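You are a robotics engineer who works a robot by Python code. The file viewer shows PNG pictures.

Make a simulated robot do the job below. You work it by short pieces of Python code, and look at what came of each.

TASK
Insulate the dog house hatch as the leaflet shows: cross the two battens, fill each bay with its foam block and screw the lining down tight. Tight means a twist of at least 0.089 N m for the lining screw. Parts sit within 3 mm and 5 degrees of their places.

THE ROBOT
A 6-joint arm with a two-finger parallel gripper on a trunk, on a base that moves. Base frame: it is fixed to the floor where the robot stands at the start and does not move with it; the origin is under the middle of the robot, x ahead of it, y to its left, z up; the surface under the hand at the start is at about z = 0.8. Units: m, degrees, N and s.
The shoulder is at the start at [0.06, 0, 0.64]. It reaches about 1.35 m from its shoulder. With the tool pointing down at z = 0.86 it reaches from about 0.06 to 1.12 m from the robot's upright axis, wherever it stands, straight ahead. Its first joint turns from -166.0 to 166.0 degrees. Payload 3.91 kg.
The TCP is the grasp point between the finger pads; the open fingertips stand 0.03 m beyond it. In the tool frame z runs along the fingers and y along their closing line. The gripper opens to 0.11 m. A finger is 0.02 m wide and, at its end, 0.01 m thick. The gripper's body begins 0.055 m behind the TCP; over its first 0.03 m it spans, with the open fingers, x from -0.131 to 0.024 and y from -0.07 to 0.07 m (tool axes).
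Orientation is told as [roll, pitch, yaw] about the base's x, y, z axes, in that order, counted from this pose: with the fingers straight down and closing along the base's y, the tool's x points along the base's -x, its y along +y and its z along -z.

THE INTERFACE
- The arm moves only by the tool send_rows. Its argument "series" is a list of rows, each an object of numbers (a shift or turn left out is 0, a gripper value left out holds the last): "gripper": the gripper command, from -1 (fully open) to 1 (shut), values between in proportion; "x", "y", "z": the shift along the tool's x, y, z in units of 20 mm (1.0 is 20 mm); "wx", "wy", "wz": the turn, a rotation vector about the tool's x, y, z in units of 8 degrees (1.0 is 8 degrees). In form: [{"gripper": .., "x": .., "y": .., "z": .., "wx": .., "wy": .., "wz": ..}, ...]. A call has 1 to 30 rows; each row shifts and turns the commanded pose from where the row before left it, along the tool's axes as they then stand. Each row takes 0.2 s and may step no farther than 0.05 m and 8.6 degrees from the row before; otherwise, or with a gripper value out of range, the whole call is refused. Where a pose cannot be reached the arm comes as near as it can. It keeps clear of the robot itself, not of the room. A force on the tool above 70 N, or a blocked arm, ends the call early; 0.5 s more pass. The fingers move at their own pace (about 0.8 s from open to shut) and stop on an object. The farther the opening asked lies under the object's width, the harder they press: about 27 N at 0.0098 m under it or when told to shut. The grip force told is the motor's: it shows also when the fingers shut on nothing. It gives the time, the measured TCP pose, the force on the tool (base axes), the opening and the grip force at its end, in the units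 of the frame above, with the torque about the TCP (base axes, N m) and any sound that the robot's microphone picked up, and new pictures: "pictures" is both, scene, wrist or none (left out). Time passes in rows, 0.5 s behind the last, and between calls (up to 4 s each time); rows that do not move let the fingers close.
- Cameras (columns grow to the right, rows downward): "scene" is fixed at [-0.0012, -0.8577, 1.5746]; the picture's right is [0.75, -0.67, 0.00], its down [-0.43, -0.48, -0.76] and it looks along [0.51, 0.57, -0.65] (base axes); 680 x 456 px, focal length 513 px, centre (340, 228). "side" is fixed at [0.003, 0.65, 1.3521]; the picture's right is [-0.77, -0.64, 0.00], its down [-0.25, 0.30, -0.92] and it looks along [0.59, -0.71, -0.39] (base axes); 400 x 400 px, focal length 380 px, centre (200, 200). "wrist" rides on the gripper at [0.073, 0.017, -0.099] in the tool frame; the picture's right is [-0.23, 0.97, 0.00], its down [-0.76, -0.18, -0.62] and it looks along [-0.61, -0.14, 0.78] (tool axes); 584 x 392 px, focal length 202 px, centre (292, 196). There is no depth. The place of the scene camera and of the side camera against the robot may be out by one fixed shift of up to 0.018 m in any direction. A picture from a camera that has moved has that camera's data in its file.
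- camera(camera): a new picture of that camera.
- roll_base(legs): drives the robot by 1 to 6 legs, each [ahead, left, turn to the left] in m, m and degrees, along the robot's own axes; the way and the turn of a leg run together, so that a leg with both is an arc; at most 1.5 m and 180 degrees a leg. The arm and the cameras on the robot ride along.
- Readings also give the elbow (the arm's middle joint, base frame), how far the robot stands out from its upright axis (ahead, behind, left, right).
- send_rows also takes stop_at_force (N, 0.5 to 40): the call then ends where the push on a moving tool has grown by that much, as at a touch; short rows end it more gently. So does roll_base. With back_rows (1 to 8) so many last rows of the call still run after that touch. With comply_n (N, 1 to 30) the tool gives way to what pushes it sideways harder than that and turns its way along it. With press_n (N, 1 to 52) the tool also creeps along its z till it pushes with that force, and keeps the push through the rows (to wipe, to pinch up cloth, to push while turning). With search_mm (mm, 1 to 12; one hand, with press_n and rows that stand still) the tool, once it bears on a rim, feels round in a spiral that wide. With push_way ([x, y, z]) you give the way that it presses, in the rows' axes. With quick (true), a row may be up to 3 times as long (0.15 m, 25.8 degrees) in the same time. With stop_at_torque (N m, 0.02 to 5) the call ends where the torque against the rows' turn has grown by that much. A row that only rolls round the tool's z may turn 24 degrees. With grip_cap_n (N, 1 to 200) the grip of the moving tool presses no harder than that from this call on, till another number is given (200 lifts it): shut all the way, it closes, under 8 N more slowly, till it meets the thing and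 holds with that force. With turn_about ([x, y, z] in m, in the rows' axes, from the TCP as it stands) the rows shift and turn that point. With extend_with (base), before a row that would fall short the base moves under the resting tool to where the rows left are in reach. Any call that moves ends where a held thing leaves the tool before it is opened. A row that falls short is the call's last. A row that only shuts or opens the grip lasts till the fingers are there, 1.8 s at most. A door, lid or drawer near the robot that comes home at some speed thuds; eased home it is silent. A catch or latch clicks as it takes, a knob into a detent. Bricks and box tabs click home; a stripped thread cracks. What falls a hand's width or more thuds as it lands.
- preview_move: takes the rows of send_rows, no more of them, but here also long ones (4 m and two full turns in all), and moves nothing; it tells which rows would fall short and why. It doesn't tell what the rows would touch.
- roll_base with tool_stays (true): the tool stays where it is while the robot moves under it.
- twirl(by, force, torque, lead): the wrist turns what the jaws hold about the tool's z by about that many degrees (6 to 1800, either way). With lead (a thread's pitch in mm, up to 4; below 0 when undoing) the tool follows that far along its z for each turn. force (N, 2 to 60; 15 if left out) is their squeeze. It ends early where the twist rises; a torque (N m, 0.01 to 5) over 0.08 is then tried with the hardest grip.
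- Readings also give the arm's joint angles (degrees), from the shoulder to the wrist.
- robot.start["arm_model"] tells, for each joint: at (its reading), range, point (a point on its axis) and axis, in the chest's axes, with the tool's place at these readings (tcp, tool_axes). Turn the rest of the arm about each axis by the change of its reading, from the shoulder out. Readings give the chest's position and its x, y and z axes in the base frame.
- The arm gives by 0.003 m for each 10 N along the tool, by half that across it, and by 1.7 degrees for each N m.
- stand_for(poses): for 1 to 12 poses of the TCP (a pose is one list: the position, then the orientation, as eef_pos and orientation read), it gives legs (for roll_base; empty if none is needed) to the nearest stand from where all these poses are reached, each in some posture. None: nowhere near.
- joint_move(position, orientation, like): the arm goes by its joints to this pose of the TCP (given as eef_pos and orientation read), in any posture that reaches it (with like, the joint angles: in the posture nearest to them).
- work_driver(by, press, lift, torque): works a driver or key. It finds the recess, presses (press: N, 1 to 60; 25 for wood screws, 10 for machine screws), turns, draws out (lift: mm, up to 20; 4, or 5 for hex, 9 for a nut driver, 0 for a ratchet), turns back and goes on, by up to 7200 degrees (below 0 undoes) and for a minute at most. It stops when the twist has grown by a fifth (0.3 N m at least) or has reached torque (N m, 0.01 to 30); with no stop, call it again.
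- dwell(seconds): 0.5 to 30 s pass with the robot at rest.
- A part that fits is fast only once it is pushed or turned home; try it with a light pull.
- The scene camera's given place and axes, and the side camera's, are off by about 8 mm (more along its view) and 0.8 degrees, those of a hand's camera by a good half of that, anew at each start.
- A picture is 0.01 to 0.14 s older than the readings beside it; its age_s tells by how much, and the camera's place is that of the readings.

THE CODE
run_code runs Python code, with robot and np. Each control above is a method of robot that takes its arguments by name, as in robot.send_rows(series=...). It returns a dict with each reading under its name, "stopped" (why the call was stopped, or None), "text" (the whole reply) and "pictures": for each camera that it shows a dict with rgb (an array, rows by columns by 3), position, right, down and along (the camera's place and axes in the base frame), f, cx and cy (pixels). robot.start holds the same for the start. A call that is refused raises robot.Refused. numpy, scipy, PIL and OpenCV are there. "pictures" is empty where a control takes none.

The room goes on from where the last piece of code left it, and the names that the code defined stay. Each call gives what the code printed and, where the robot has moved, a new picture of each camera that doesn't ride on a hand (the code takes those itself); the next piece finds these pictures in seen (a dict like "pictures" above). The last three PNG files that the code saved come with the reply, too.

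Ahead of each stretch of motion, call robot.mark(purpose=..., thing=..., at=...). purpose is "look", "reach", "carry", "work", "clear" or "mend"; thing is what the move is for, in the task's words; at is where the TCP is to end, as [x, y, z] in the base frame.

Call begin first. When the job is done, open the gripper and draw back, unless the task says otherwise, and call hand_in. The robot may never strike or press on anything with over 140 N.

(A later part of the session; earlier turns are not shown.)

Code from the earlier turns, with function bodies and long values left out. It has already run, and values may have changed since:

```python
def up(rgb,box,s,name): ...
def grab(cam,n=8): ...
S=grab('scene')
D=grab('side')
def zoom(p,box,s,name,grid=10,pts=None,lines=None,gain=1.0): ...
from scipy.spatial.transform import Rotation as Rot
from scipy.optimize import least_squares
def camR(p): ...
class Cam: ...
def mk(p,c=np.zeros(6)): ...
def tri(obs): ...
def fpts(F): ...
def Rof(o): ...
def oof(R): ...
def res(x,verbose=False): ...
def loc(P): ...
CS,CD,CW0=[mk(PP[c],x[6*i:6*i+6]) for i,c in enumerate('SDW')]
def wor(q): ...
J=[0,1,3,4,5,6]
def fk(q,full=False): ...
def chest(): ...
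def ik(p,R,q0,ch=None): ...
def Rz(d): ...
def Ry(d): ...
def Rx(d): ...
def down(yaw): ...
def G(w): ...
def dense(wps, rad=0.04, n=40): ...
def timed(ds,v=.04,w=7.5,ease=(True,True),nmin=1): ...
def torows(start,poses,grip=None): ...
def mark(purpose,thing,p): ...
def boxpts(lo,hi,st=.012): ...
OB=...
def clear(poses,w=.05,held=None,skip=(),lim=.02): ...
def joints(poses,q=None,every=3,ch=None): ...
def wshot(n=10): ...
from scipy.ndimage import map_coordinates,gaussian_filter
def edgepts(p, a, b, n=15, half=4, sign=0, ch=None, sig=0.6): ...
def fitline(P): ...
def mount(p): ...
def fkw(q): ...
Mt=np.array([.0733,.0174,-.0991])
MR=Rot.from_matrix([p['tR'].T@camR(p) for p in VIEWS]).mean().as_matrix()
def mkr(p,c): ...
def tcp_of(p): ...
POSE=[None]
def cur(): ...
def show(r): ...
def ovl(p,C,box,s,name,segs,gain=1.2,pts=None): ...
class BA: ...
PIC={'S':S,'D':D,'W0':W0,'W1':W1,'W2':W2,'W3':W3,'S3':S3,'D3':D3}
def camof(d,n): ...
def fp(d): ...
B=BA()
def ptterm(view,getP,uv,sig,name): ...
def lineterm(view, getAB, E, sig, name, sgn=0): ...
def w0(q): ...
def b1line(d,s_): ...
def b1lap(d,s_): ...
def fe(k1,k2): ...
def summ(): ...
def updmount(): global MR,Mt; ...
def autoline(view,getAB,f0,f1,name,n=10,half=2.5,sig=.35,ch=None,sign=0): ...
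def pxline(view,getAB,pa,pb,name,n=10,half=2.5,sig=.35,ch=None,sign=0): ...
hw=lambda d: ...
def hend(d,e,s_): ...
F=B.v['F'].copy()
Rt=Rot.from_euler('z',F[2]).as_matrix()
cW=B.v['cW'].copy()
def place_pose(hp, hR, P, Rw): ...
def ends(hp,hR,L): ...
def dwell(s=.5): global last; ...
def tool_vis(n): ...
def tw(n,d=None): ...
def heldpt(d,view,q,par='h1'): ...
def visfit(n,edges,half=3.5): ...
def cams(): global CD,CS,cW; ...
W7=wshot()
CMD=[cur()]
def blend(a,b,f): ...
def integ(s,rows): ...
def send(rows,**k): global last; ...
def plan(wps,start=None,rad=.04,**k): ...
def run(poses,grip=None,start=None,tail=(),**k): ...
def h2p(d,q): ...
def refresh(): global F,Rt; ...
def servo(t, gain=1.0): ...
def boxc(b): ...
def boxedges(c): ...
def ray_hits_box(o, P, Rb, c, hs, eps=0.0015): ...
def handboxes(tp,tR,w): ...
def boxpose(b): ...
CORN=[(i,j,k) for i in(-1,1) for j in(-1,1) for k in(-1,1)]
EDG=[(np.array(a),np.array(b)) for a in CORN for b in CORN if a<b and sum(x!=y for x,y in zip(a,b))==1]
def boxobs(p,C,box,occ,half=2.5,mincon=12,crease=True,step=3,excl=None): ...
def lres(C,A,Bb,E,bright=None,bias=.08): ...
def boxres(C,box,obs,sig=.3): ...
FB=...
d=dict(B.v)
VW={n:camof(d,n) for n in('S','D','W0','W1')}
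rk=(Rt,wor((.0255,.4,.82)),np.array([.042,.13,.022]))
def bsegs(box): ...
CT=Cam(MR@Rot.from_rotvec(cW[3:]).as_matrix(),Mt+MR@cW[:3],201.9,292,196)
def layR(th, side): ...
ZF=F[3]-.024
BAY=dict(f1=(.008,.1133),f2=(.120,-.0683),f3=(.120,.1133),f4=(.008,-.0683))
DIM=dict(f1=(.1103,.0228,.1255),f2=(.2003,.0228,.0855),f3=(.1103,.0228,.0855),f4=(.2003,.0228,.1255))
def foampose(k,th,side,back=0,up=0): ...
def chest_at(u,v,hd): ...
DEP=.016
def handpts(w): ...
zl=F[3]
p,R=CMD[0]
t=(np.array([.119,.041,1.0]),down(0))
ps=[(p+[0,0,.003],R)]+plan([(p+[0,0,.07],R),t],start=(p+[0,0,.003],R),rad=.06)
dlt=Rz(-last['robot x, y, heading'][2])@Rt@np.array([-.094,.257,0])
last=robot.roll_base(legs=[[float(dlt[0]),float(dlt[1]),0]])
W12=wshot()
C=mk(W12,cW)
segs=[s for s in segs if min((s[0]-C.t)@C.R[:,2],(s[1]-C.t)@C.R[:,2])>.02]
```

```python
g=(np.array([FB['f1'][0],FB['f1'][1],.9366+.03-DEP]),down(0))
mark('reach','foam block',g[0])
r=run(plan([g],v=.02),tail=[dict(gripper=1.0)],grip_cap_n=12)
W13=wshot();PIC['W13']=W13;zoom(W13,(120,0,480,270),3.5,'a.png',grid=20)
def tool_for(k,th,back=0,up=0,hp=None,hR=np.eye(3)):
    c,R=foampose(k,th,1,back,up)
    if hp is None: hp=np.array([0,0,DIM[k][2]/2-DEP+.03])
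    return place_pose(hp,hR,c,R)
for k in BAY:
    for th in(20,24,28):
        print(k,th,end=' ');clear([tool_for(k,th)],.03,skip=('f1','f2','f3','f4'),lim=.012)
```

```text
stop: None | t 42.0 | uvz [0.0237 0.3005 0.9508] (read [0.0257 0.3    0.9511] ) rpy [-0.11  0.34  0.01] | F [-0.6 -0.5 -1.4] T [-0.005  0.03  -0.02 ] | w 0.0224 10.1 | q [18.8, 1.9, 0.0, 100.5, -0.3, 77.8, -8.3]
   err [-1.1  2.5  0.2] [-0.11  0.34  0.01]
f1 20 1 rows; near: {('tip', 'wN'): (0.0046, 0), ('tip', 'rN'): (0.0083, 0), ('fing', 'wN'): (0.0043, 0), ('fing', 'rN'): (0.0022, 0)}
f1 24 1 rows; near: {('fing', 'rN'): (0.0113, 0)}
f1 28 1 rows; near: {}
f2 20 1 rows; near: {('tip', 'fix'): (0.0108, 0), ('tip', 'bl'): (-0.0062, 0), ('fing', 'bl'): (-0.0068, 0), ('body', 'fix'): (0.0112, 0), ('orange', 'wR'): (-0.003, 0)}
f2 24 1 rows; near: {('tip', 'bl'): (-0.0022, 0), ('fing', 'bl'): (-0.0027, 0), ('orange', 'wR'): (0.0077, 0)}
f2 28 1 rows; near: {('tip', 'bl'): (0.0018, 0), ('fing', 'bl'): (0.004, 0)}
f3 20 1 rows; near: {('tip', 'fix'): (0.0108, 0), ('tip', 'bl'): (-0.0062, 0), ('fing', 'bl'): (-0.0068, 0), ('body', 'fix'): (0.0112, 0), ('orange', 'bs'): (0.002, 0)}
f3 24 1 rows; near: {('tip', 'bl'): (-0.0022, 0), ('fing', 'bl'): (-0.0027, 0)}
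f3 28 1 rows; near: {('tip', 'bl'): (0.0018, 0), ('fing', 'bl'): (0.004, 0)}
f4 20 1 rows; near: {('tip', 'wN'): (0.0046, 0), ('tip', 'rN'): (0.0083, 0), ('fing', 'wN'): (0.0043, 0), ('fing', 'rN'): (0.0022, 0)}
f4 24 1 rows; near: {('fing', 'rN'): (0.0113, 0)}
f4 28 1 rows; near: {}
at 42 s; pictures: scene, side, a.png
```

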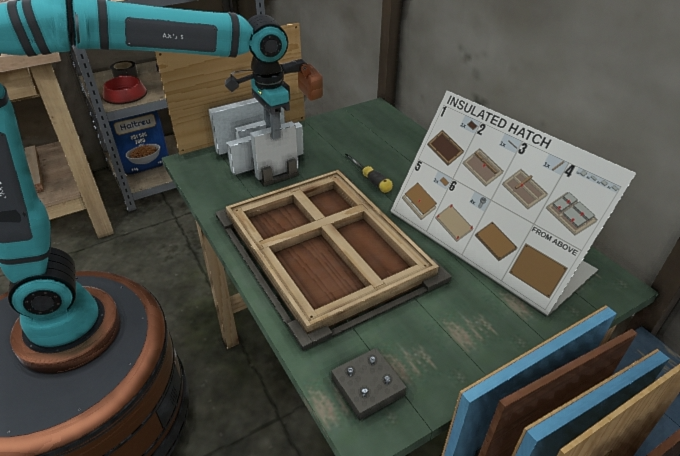

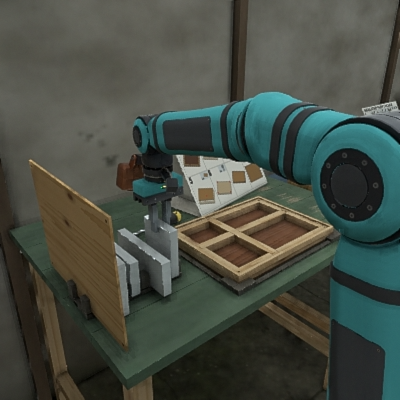

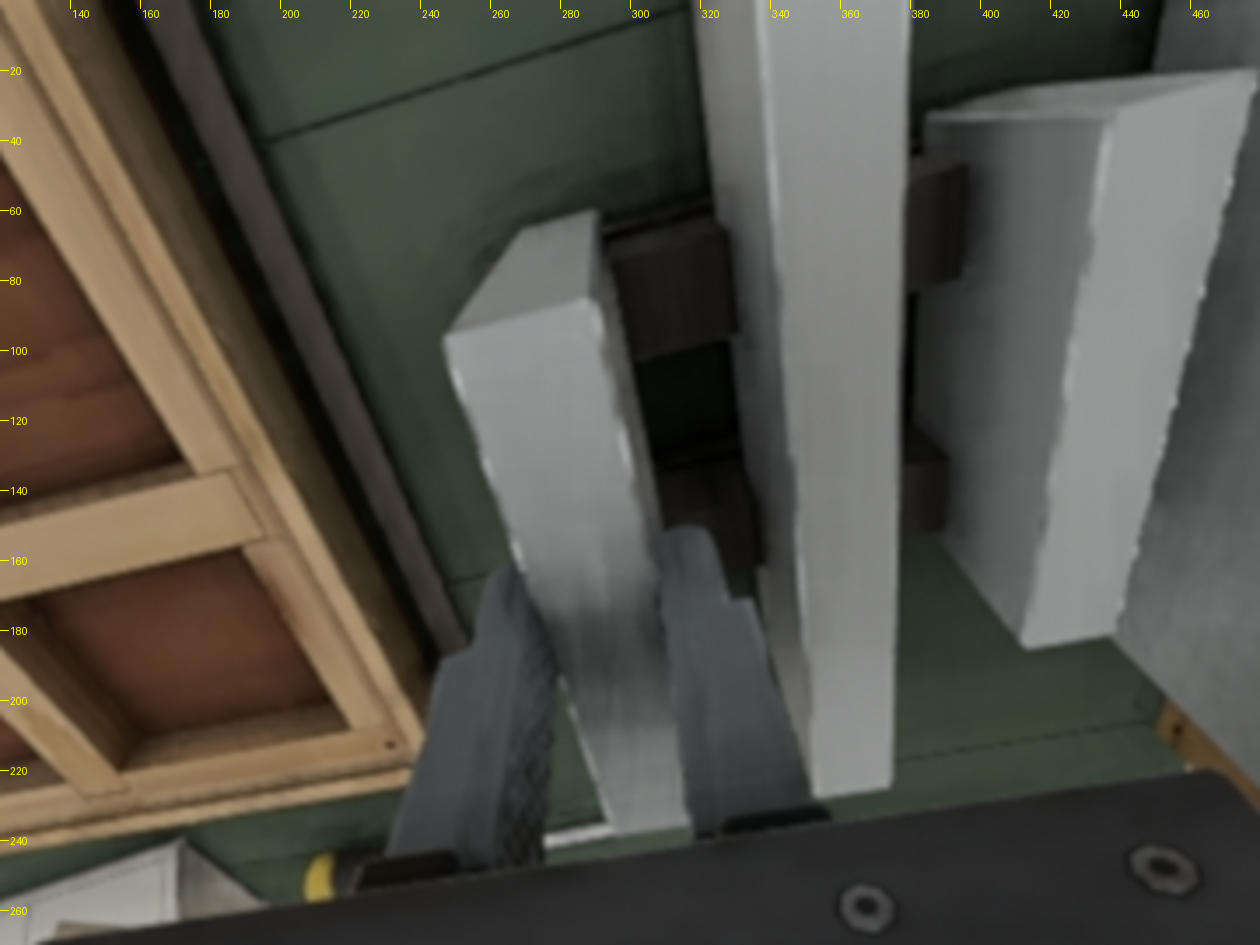

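```python
def heldfoam(k):
    L,t,H=DIM[k];return boxpts((-L/2,-t/2,.03-DEP),(L/2,t/2,.03-DEP+H))
OB.pop('f1');OB['rack']=((-.018,.268,.8),(.068,.53,.811))
for i,v0 in enumerate((.27,.311,.366,.421,.476)): OB['post%d'%i]=((-.018,v0,.8),(.068,v0+(.014 if i==0 else .029),.848))
p,R=CMD[0];TH=22
hov=tool_for('f1',TH,.004,.034)
def mid(a,b,f,p): return (np.array(p),blend(a,b,f)[1])
a=(p+[0,0,.055],R)
ps=plan([a,mid(a,hov,.35,(-.02,.235,1.0)),mid(a,hov,.92,hov[0]+[0,.005,.04]),hov],rad=.05)
clear(ps,.023,heldfoam('f1'));joints(ps,every=2)
print(robot.preview_move(series=torows(CMD[0],ps))['text'])
```

```text
18 rows; near: {('held', 'rack'): (0.0135, 0), ('held', 'post0'): (0.0033, 0), ('held', 'post1'): (0.0009, 0), ('held', 'wL'): (0.0052, 17), ('held', 'bl'): (0.016, 17), ('held', 'bs'): (0.0101, 17)}
0 [19.  2.  0. 99. -0. 79. -9.] 0.0
2 [21.  0.  0. 97.  4. 80. -7.] 0.0
4 [ 27.  -3.   0. 101.  12.  73.  -4.] 0.0
6 [ 32.  -6.   0. 106.  21.  67.  -2.] 0.0
8 [ 38.  -9.   0. 112.  32.  60.  -2.] 0.0
10 [ 44. -12.   0. 118.  43.  54.  -4.] 0.0
12 [ 50. -14.   0. 124.  56.  50.  -8.] 0.0
14 [ 55. -16.   0. 129.  70.  47. -13.] 0.0
16 [ 57. -16.   0. 135.  87.  43. -20.] 0.0
17 [ 57. -15.   0. 137.  91.  42. -23.] 0.0
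max step 8.2
every row is in reach
at 42 s; pictures: scene, side
```

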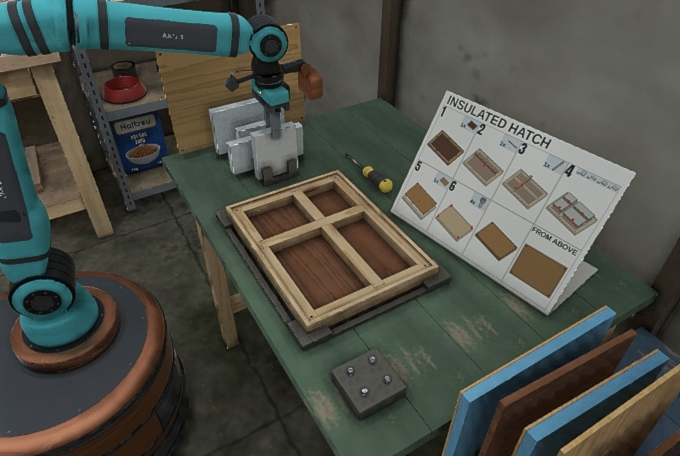

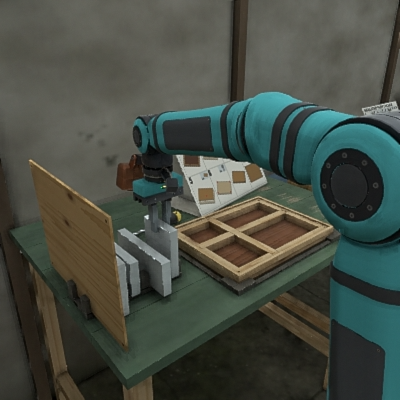

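```python
a=(p+[0,0,.072],R)
ps=plan([a,mid(a,hov,.35,(-.02,.235,1.01)),mid(a,hov,.92,hov[0]+[0,.005,.04]),hov],rad=.028)
clear(ps,.023,heldfoam('f1'))
mark('carry','foam block',tool_for('f1',TH)[0])
r=run(ps)
def snap(n):
    PIC['W'+n]=wshot();PIC['S'+n]=grab('scene',4);PIC['D'+n]=grab('side',4)
snap('14')
def heldbox(k,tool,hp,hR): return Rt@tool[1]@hR,wor(tool[0]+tool[1]@hp),np.array(DIM[k])/2
hp=np.array([0,0,DIM['f1'][2]/2-DEP+.03]);hR=np.eye(3)
sg=bsegs(heldbox('f1',cur(),hp,hR));FP=fp(dict(B.v,_c={}))
fs=[(FP[a],FP[b]) for a,b in(('iNL','iFL'),('iNL','iNR'),('nLn','nRn'),('nLf','nRf'),('nNl','nFl'),('nNr','nFr'),('iFL','iFR'),('oNL','oFL'),('oFL','oFR'))]
ovl(PIC['W14'],mk(PIC['W14'],cW),(0,0,584,300),2.4,'a.png',sg+fs,1.0);ovl(PIC['S14'],CS,(180,130,360,280),7.5,'b.png',sg);ovl(PIC['D14'],CD,(160,170,320,300),8,'c.png',sg)
```

```text
18 rows; near: {('held', 'rack'): (0.0139, 0), ('held', 'post0'): (0.0033, 0), ('held', 'post1'): (0.0009, 0), ('held', 'wL'): (0.0052, 17), ('held', 'bl'): (0.016, 17), ('held', 'bs'): (0.0101, 17)}
stop: None | t 46.1 | uvz [-0.1302  0.1121  0.9011] (read [-0.1301  0.1141  0.904 ] ) rpy [ 68.04  -0.31 -90.16] | F [ 0.3  0.4 -0.6] T [-0.02  -0.004  0.   ] | w 0.0224 9.7 | q [57.0, -15.5, 0.0, 136.5, 90.8, 42.4, -22.8]
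   err [-0.5 -1.2 -0.5] [-0.31 -0.04 -0.16]
at 46 s; pictures: scene, side, a.png, b.png, c.png
```

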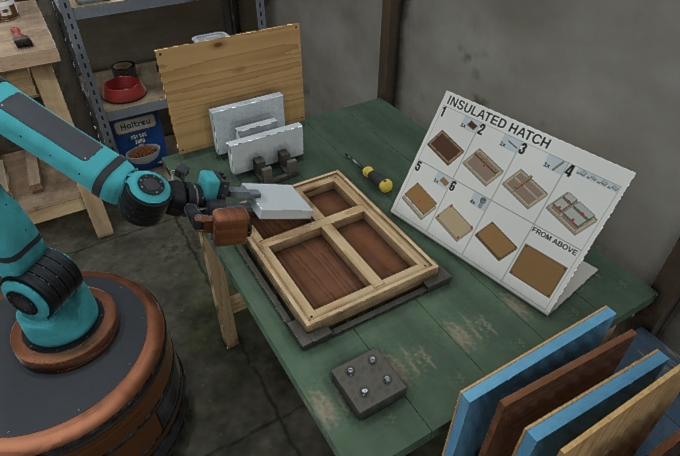

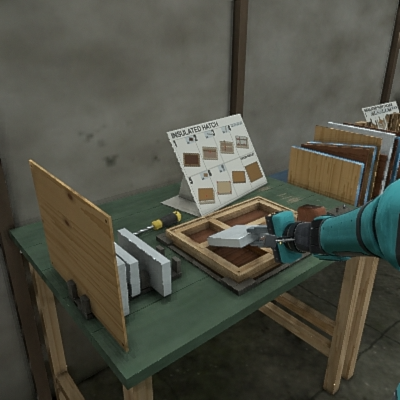

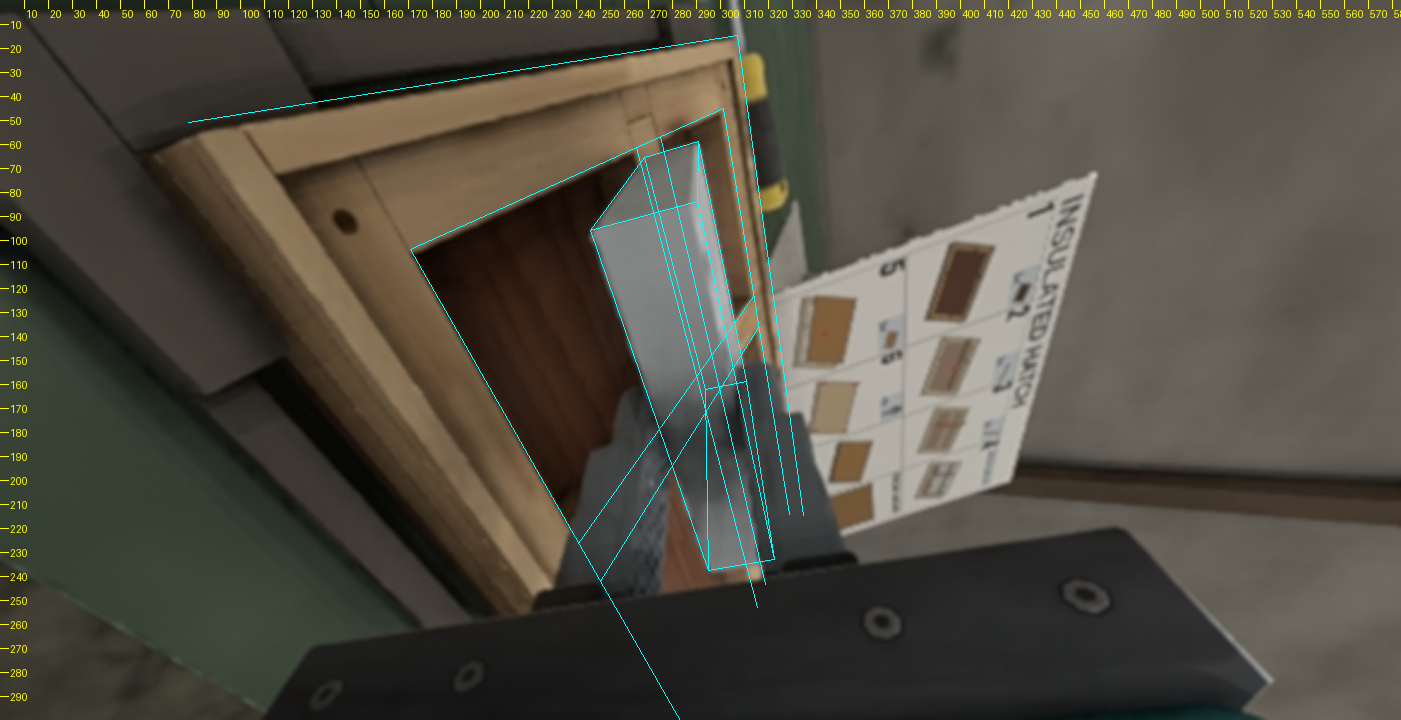

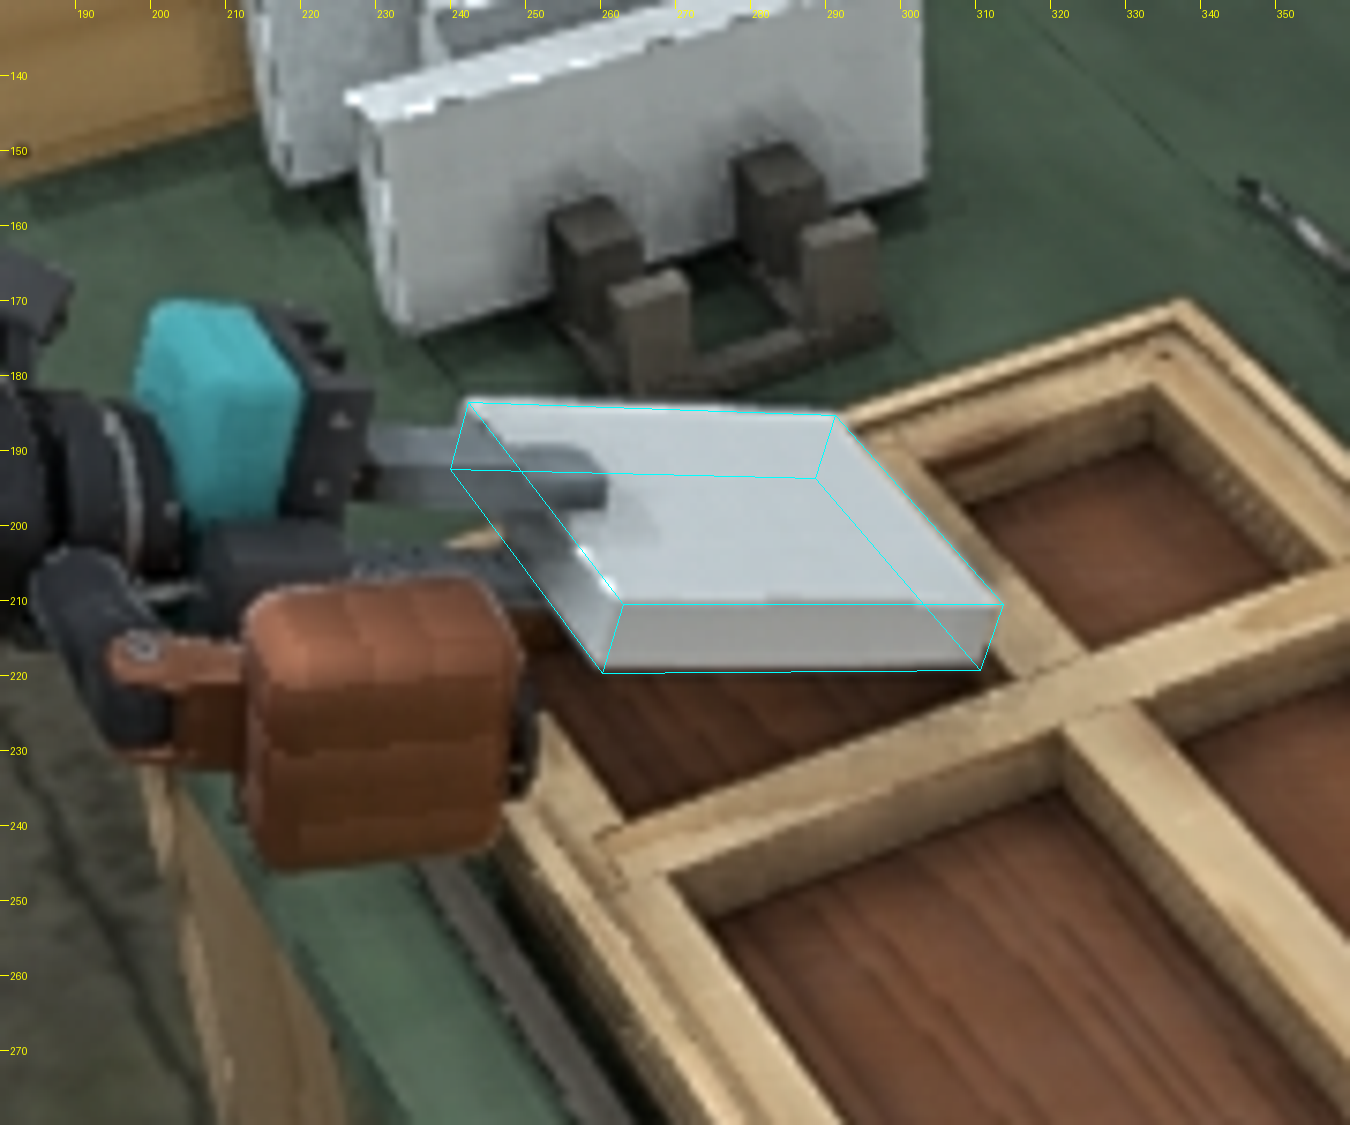

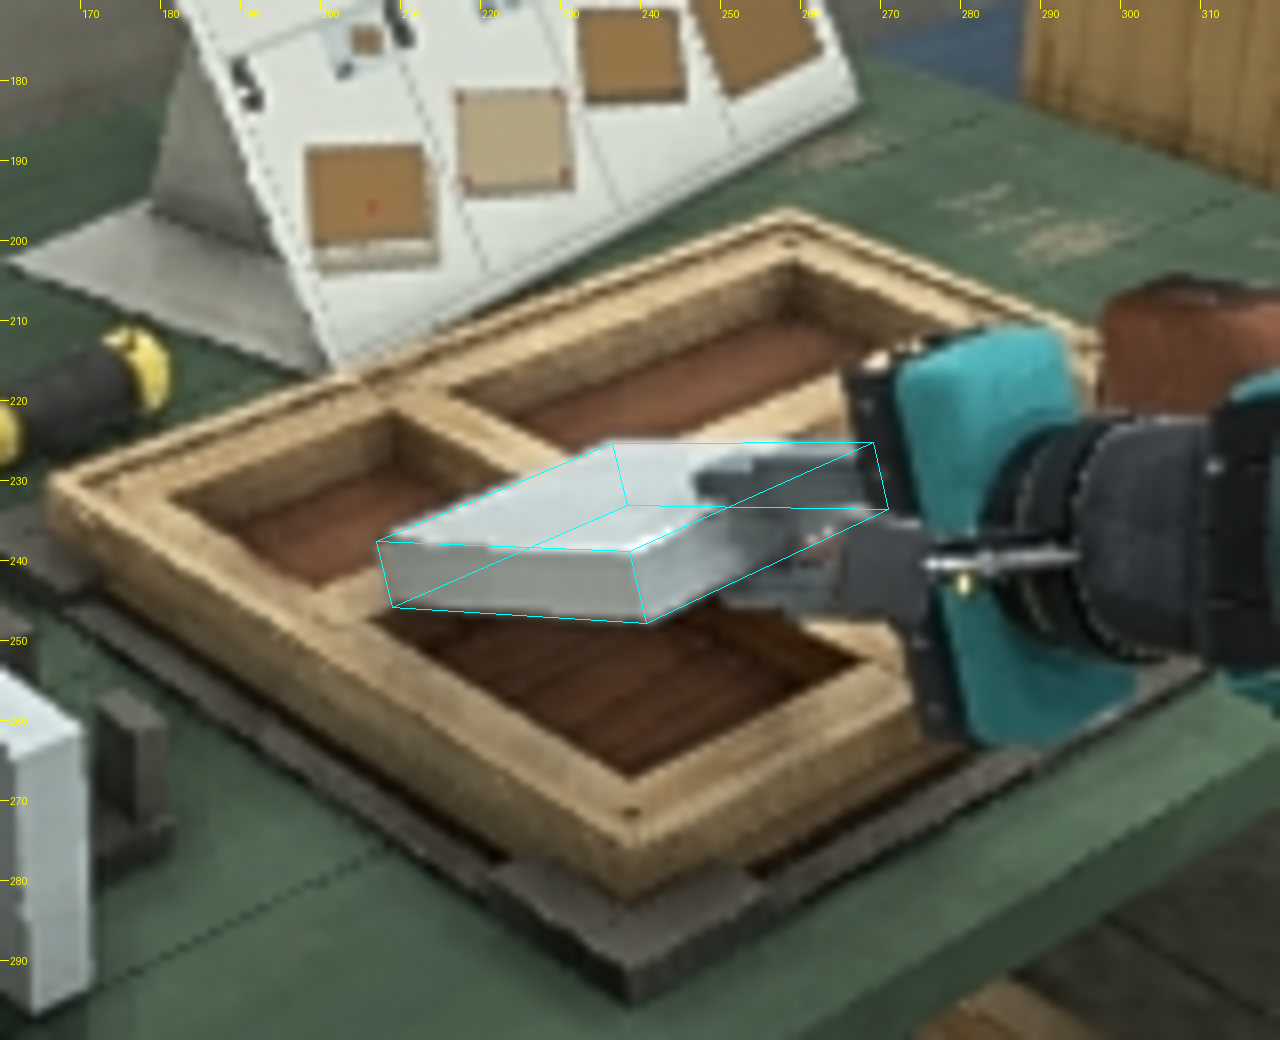

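```python
FILLED=set()
def frame_edges():
    ai,bi,ao,bo,rim,un,vn=F[4],F[5],F[6],F[7],F[8],F[12],F[13];zl=F[3];h=.0122;rw=B.v['rw'][0];E=[]
    def rect(u0,u1,v0,v1,z,tag): 
        c=[(u0,v0,z),(u1,v0,z),(u1,v1,z),(u0,v1,z)]
        for i in range(4): E.append((wor(c[i]),wor(c[(i+1)%4]),tag+str(i)))
    for k,r_ in dict(f1=(-ai,un-h,vn+h,bi),f2=(un+h,ai,-bi,vn-h),f3=(un+h,ai,vn+h,bi),f4=(-ai,un-h,-bi,vn-h)).items():
        if k not in FILLED: rect(*r_,zl,k)
    rect(-ao,ao,-bo,bo,zl+rim,'o');rect(-ao+rw,ao-rw,-bo+rw,bo-rw,zl+rim,'r')
    return E
def segobs(p,C,A,Bb,occ,half=3,mincon=15,step=5,f0=.06,f1=.94):
    g=p['rgb'].astype(float)[...,0];H,Wd=g.shape
    fs=np.linspace(f0,f1,300);P=A+(Bb-A)*fs[:,None];z=(P-C.t)@C.R[:,2];Q=C.proj(P);ok=(z>.02)&(Q[:,0]>6)&(Q[:,0]<Wd-6)&(Q[:,1]>6)&(Q[:,1]<H-6)
    for Rb,cb,hb in occ: ok&=~ray_hits_box(C.t,P,Rb,cb,hb+.003)
    idx=np.where(ok)[0]
    if len(idx)<8: return None
    t=Q[idx[-1]]-Q[idx[0]]
    if np.linalg.norm(t)<8: return None
    t/=np.linalg.norm(t);nn=np.array([-t[1],t[0]]);pts=[];lq=None;gs=gaussian_filter(g,.6);ss=np.arange(-half,half+.01,.1);sg=[]
    for i in idx:
        if lq is not None and np.linalg.norm(Q[i]-lq)<step: continue
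        lq=q=Q[i]
        pr=np.mean([map_coordinates(gs,[q[1]+ss*nn[1]+k*t[1]-.5,q[0]+ss*nn[0]+k*t[0]-.5],order=1,mode='nearest') for k in(-1,0,1)],0)
        dd=gaussian_filter(np.gradient(pr)*10,4);j=np.argmax(np.abs(dd))
        if 1<j<len(ss)-2 and abs(dd[j])*2.5>mincon: pts.append(q+nn*ss[j]);sg.append(np.sign(dd[j]))
    E=np.array(pts)
    while len(E)>3:
        cc,dd=fitline(E);e=np.abs((E-cc)@[-dd[1],dd[0]])
        if e.max()<.5: break
        E=np.delete(E,e.argmax(),0)
    return (A,Bb,E,nn*np.sign(np.sum(sg))) if len(E)>=3 else None
def toolfit(p,e):
    C=mk(p,cW+e);C0=mk(p,cW);tp,tR=tcp_of(p);dR=C.R@C0.R.T
    return loc(C.t+dR@(wor(tp)-C0.t)),Rt.T@dR@Rt@tR
def fitall(n,k,hp,hR,dims=False,hsig=(.002,.0004,.002,.008,.012,.008),halves=(5,3,2),views='WSD',verbose=True,extra_occ=()):
    pW=PIC['W'+n];e=np.zeros(6);h=np.zeros(6);dm=np.array(DIM[k]);dm0=dm.copy();hsig=np.array(hsig)
    def box(e,h,dm):
        t=toolfit(pW,e);return Rt@t[1]@hR@Rot.from_rotvec(h[3:]).as_matrix(),wor(t[0]+t[1]@(hp+h[:3])),dm/2
    for half in halves:
        t=toolfit(pW,e);hb=handboxes(wor(t[0]),Rt@t[1],pW['w'])+list(extra_occ);bx=box(e,h,dm);C=mk(pW,cW+e)
        FO_=[(o,tag) for o,tag in [(segobs(pW,C,A,Bb,hb+[bx],half),tag) for A,Bb,tag in frame_edges()] if o is not None]
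        OBS={v:boxobs(PIC[v+n],{'W':C,'S':CS,'D':CD}[v],bx,hb,half if v=='W' else max(1.5,half*.5),mincon=12) for v in views}
        def rs(x,parts=False):
            e,h,dm=x[:6],x[6:12],x[12:];C=mk(pW,cW+e);bx=box(e,h,dm)
            a=[lres(C,o[0],o[1],o[2],o[3])/(np.hypot(.3,.0003*202/np.linalg.norm((o[0]+o[1])/2-C.t))*np.sqrt(max(1,len(o[2])/3))) for o,_ in FO_]
            b=[boxres({'W':C,'S':CS,'D':CD}[v],bx,OBS[v],.3) for v in views]
            if parts: return a,b
            return np.concatenate(a+b+[e/np.array([.001]*3+[.0025]*3),h/hsig,(dm-dm0)/(.001 if dims else 1e-5)])
        s=least_squares(rs,np.r_[e,h,dm],loss='cauchy',x_scale=.001);e,h,dm=s.x[:6],s.x[6:12],s.x[12:]
    sd=np.sqrt(np.diag(np.linalg.inv(s.jac.T@s.jac)))
    if verbose:
        C=mk(pW,cW+e);print('frame edges',[(tag,len(o[2]),round(float(lres(C,o[0],o[1],o[2],o[3]).mean()),1)) for o,tag in FO_])
        print('box rms',[round(float(np.sqrt((q**2).mean())),2) for q in rs(s.x,True)[1]],'e',e,'h',h,'dims',dm,sd[12:])
    POSE[0]=toolfit(pW,e);PIC['W'+n]['e']=e
    return hp+h[:3],hR@Rot.from_rotvec(h[3:]).as_matrix(),dm
def corners(k,hp,hR,tool=None):
    p,R=tool or cur();L,t,H=DIM[k]
    for nm,q in(('far-top',(-1,1,1)),('far-bot',(-1,-1,1)),('near-bot',(-1,-1,-1))):
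        print(nm,[(p+R@(hp+hR@(np.array([s_,q[1],q[2]])*[L/2,t/2,H/2]))).round(4) for s_ in(-1,1)])
hp,hR,dm=fitall('14','f1',hp,hR,dims=True);print(cur()[0],oof(cur()[1]));corners('f1',hp,hR)
```

```text
frame edges [('f12', 18, 0.2), ('f13', 19, 0.1), ('f31', 14, -0.1), ('f32', 6, -0.1), ('o1', 12, -0.5), ('o2', 34, 0.1), ('o3', 25, -0.3), ('r1', 7, 0.0), ('r2', 31, -0.1), ('r3', 21, 0.4)]
box rms [0.56, 0.67, 0.76] e [ 0.0006 -0.0007 -0.0019 -0.0008  0.0008  0.0003] h [-0.0004  0.0001 -0.0006 -0.0021 -0.001   0.0002] dims [0.1109 0.0223 0.1254] [0.0008 0.0002 0.0006]
[-0.1307  0.1136  0.9025] [ 68.0769  -0.3443 -90.2016]
far-top [array([0.0022, 0.0573, 0.8618]), array([0.0027, 0.1676, 0.8611])]
far-bot [array([-0.0062,  0.0572,  0.8406]), array([-0.0057,  0.1675,  0.8399])]
near-bot [array([-0.1228,  0.058 ,  0.8872]), array([-0.1223,  0.1683,  0.8866])]
at 46 s; pictures: none, as the robot has not moved
```

```python
DIM['f1']=(.1106,.0228,.1255)
a=servo(tool_for('f1',TH,.004,.026,hp,hR),.6)
b=(a[0]+[.001,0,-.018],a[1]);c=(a[0]+[.003,0,-.0245],a[1])
r=run(plan([a,b,c],v=.008,rad=.004),stop_at_force=3)
snap('15');hp,hR,dm=fitall('15','f1',hp,hR,hsig=(.001,.0005,.001,.02,.02,.01));corners('f1',hp,hR)
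sg=bsegs(heldbox('f1',cur(),hp,hR))
zoom(PIC['W15'],(0,0,584,300),2.4,'a.png',grid=20);zoom(PIC['S15'],(200,160,360,270),8,'b.png')
```

```text
stop: None | t 48.1 | uvz [-0.127   0.1138  0.8688] (read [-0.1252  0.1141  0.8697] ) rpy [ 68.1   -0.02 -89.64] | F [ 0.1 -0.8 -0.2] T [0.006 0.021 0.   ] | w 0.0224 9.9 | q [56.7, -13.1, 0.0, 138.6, 95.5, 42.9, -29.1]
   err [-1.5  0.6  0.5] [-0.18 -0.26  0.21]
frame edges [('f11', 4, 0.4), ('f12', 9, -0.0), ('f13', 12, -0.1), ('f30', 3, -0.2), ('f31', 15, -0.2), ('f32', 5, -0.2), ('f33', 16, 0.2), ('o1', 12, 0.1), ('o2', 32, -0.0), ('o3', 17, -0.1), ('r1', 10, 0.0), ('r2', 26, 0.1), ('r3', 16, 0.4)]
box rms [1.03, 0.8, 0.76] e [ 0.0009 -0.0007  0.     -0.0034 -0.0013 -0.0021] h [-0.0003 -0.0003 -0.0003  0.0105 -0.0082 -0.0038] dims [0.1106 0.0228 0.1255] [0. 0. 0.]
far-top [array([0.0059, 0.0578, 0.8277]), array([0.0062, 0.1683, 0.8267])]
far-bot [array([-0.0029,  0.0576,  0.8066]), array([-0.0025,  0.1682,  0.8056])]
near-bot [array([-0.1188,  0.0584,  0.8548]), array([-0.1184,  0.169 ,  0.8538])]
at 48 s; pictures: scene, side, a.png, b.png
```

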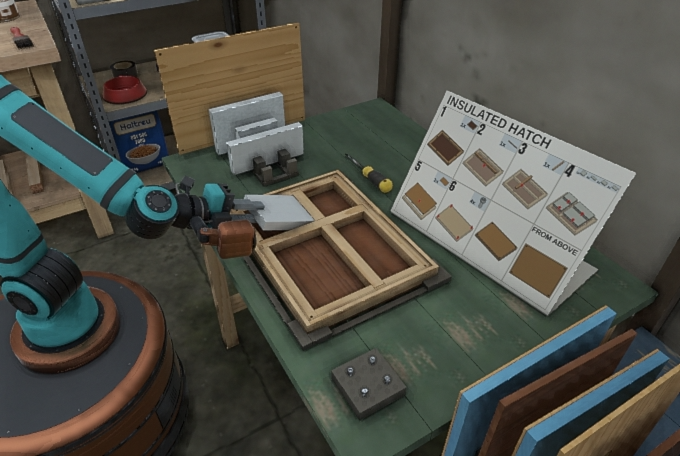

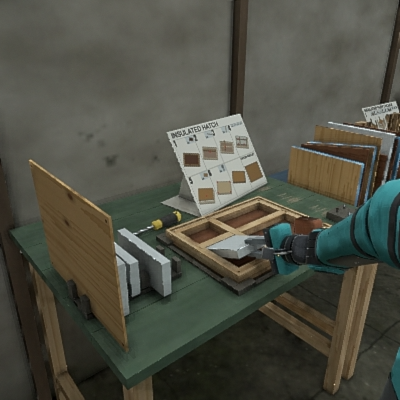

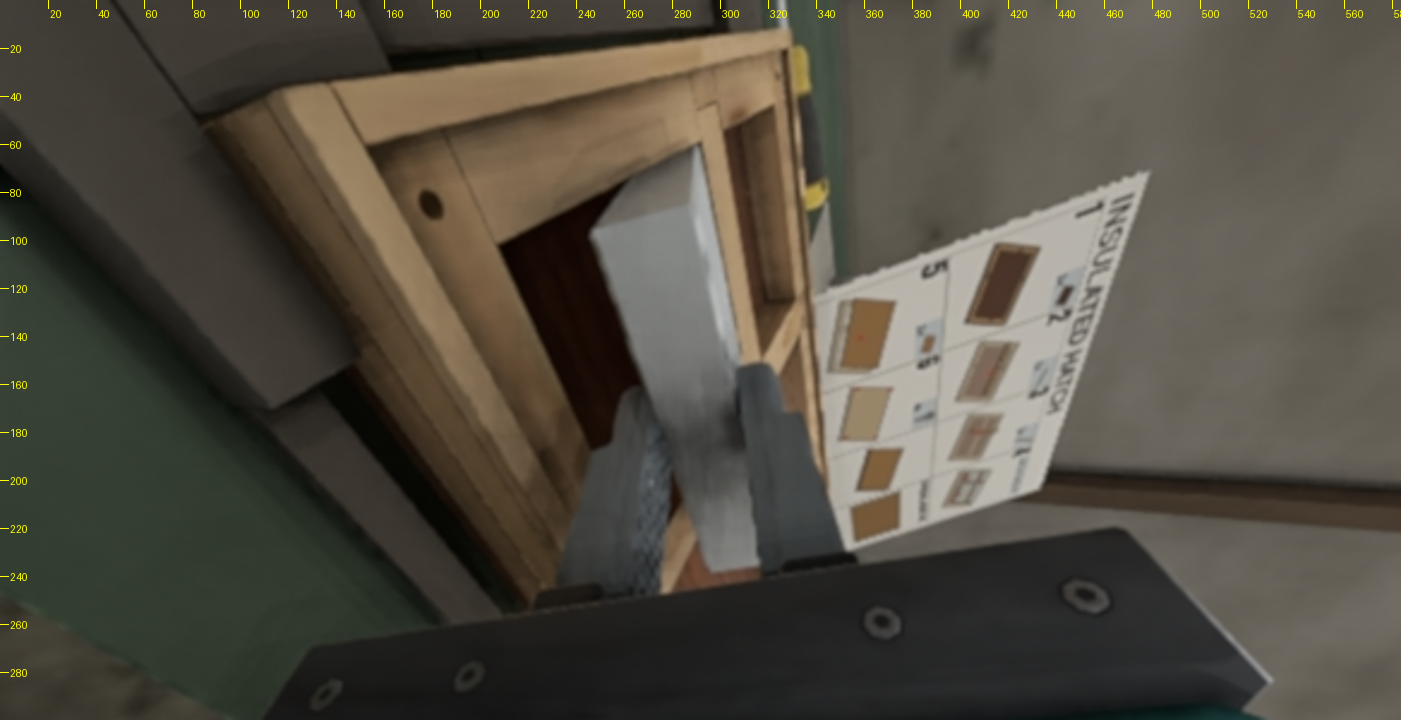

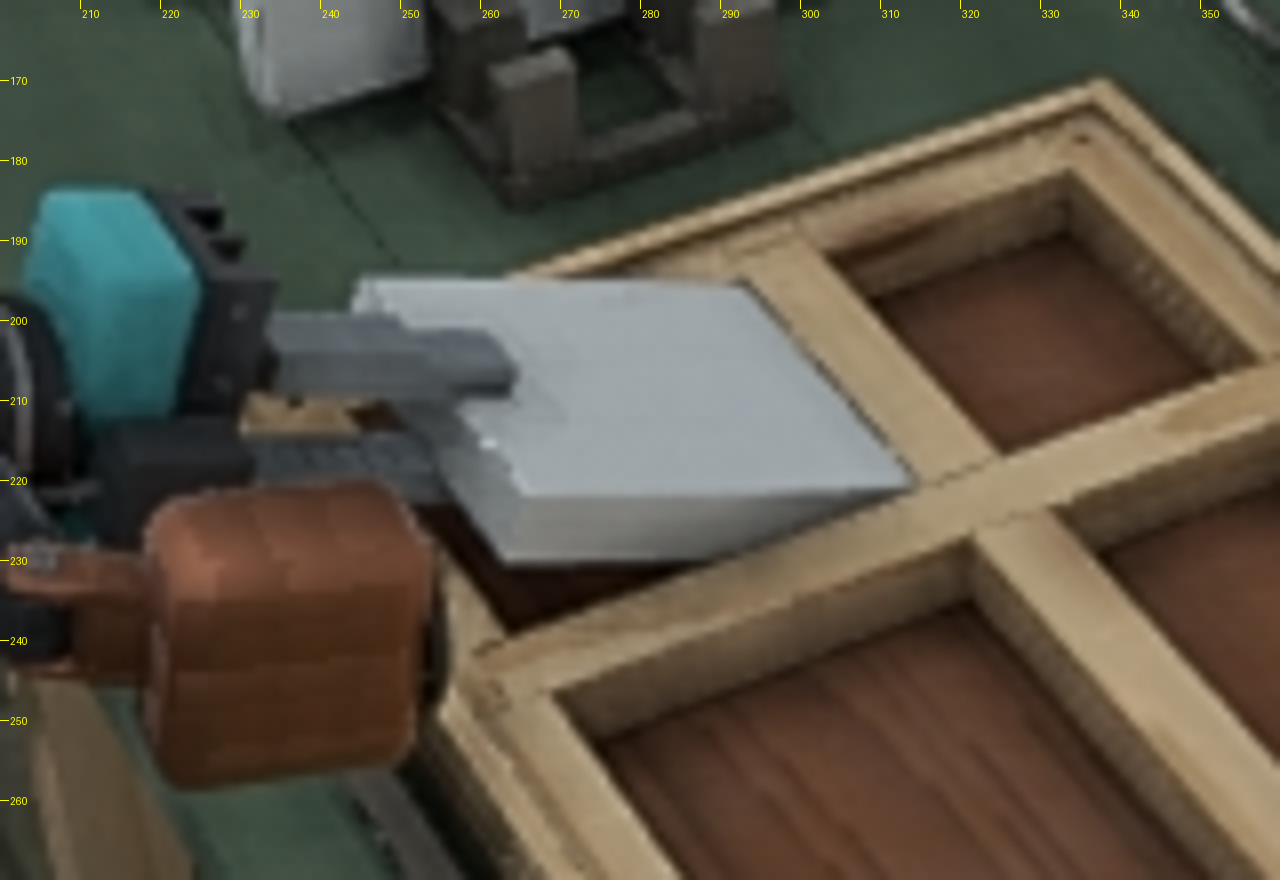

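```python
p,R=CMD[0]
a=p+[.0015,0,-.0005]
ps=[(a,R),(a,R),(a,R)]+plan([(a+[-.024,0,0],R)],start=(a,R),v=.008)
mark('clear','foam block',ps[-1][0])
r=run(ps,grip=lambda i,n:None if i==0 else G(.031))
snap('16')
zoom(PIC['W16'],(0,0,584,300),2.4,'a.png',grid=20);zoom(PIC['S16'],(200,160,360,270),8,'b.png');zoom(PIC['D16'],(160,190,320,300),8,'c.png')
```

```text
stop: None | t 50.4 | uvz [-0.1477  0.1124  0.8687] (read [-0.1483  0.1143  0.8689] ) rpy [ 68.07   0.05 -89.63] | F [ 0.3 -0.8  0.4] T [ 0.01   0.002 -0.02 ] | w 0.0313 0.1 | q [59.2, -14.7, 0.0, 140.0, 93.6, 44.8, -28.4]
   err [ 0.8 -1.   0.8] [-0.06 -0.16  0.16]
at 50 s; pictures: scene, side, a.png, b.png, c.png
```

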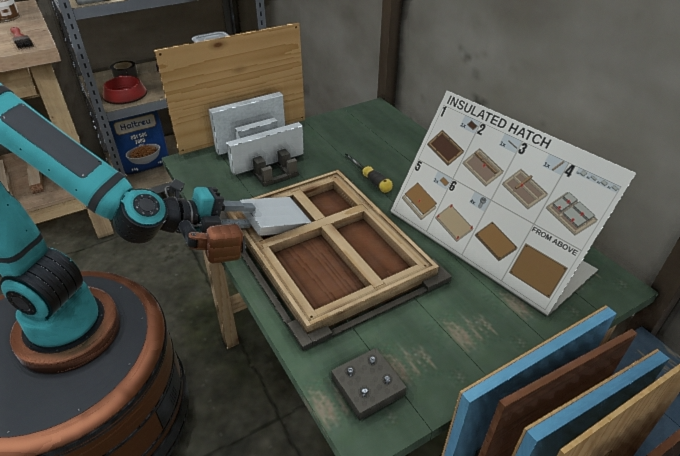

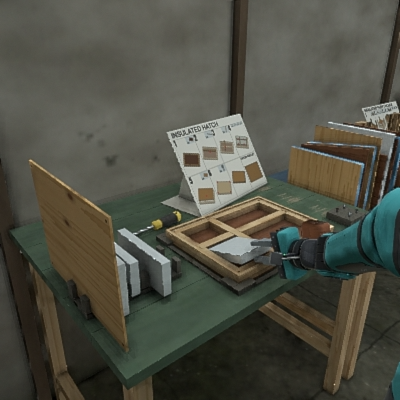

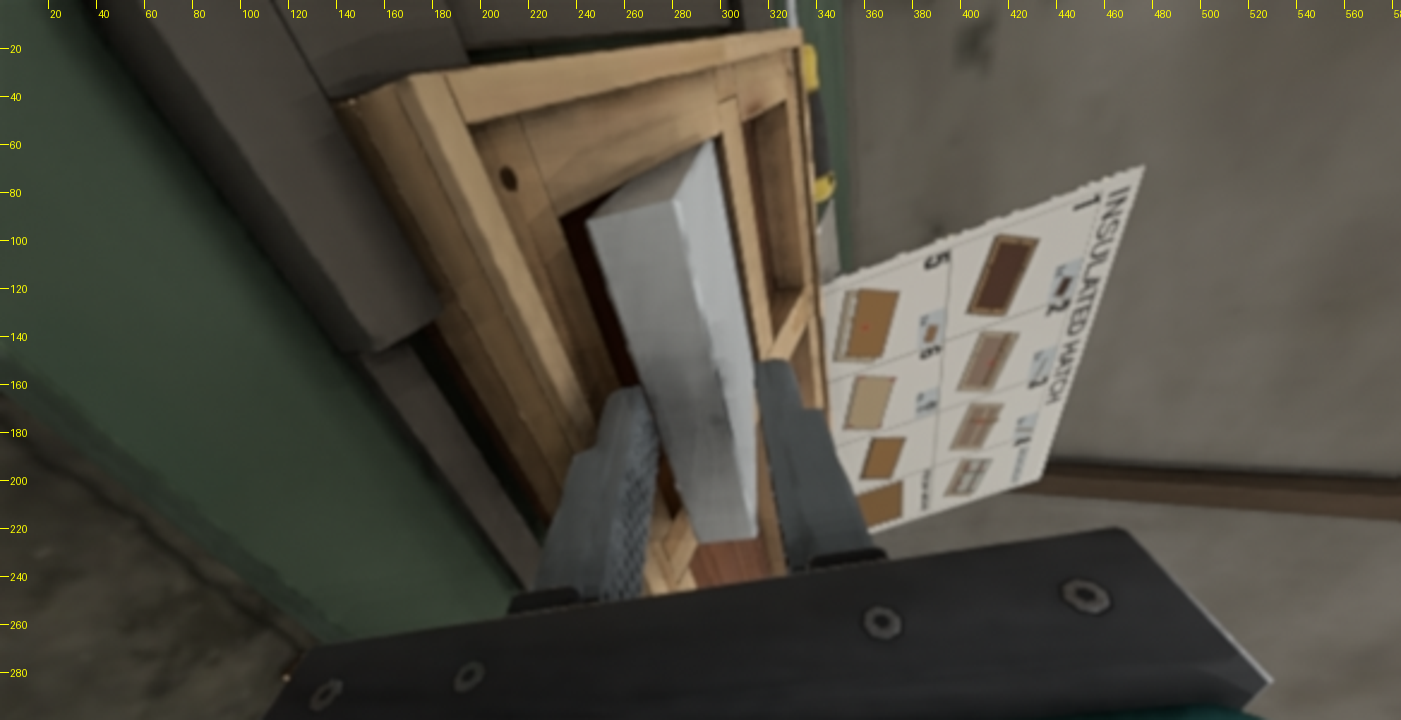

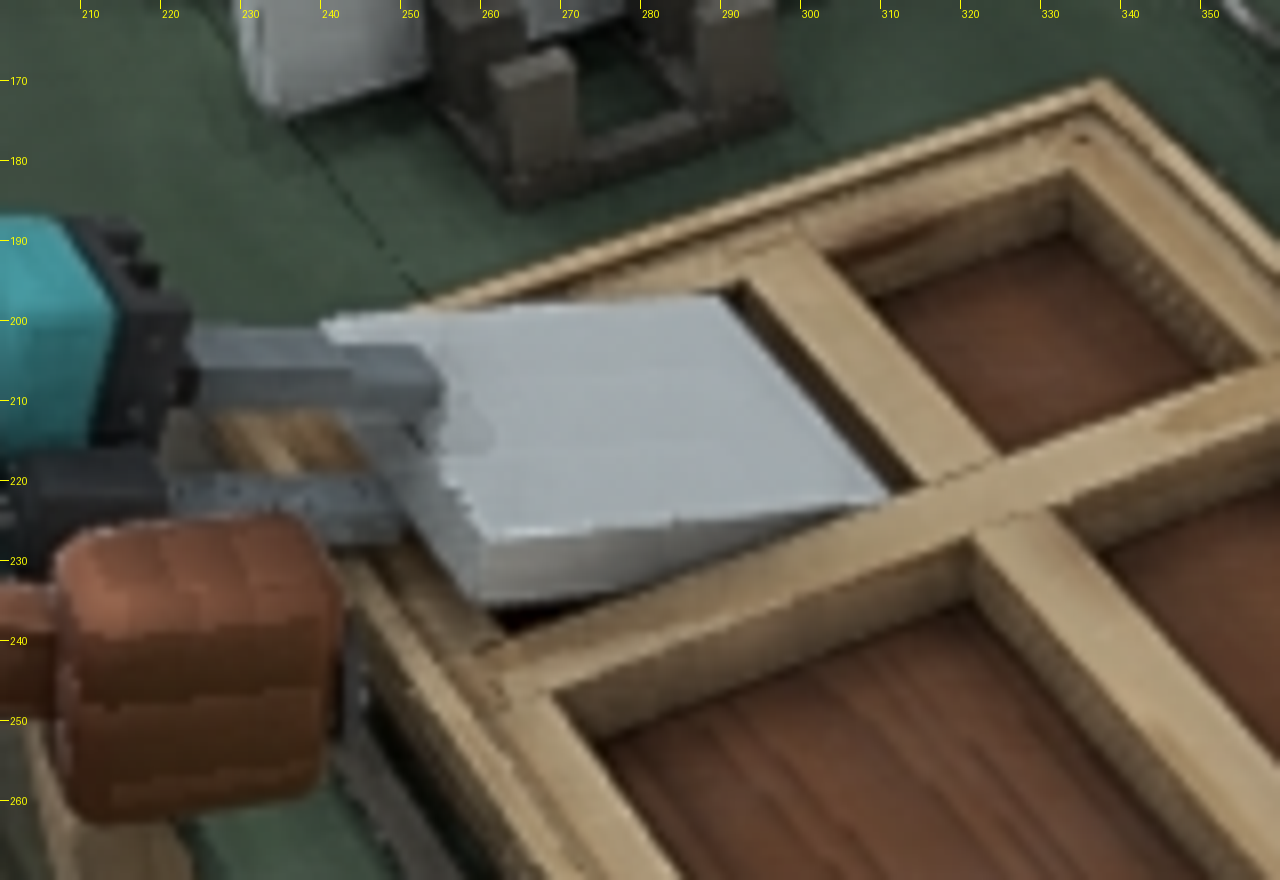

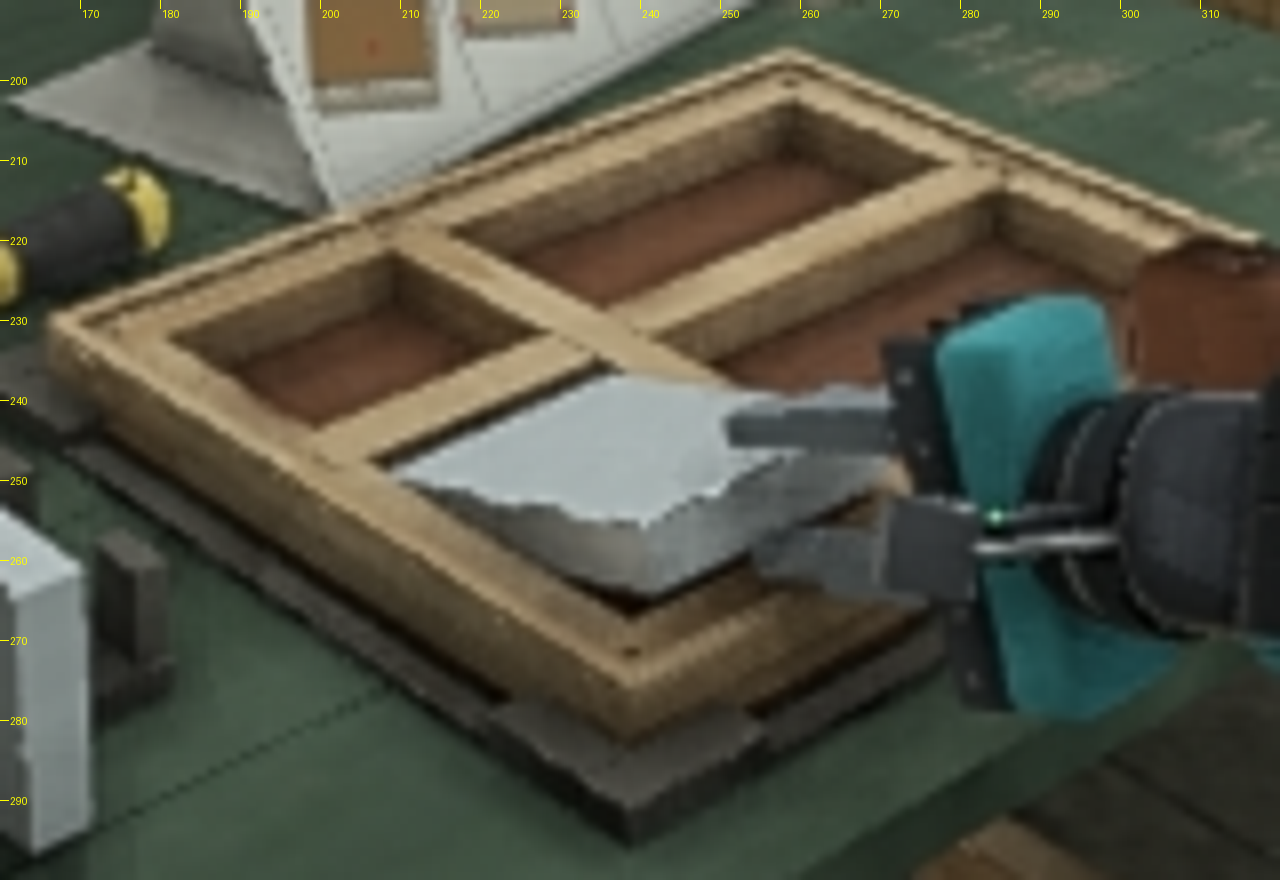

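```python
p,R=CMD[0]
ps=[(p+[d_,0,0],R) for d_ in(-.003,-.007,-.007,-.003,.001,.004,.006,.008,.0095)]
mark('work','foam block',ps[-1][0])
r=run(ps,stop_at_force=3)
snap('17')
zoom(PIC['W17'],(0,0,584,300),2.4,'a.png',grid=20);zoom(PIC['S17'],(200,160,360,270),8,'b.png');zoom(PIC['D17'],(160,190,320,300),8,'c.png')
```

```text
stop: None | t 52.7 | uvz [-0.1399  0.114   0.8689] (read [-0.1384  0.114   0.8694] ) rpy [ 68.03  -0.01 -89.59] | F [-0.4 -0.7 -0.3] T [ 0.007 -0.039  0.01 ] | w 0.0313 0.0 | q [58.1, -14.0, 0.0, 139.4, 94.3, 44.0, -28.6]
   err [-1.2  0.9  0.7] [-0.1  -0.07  0.16]
at 53 s; pictures: scene, side, a.png, b.png, c.png
```

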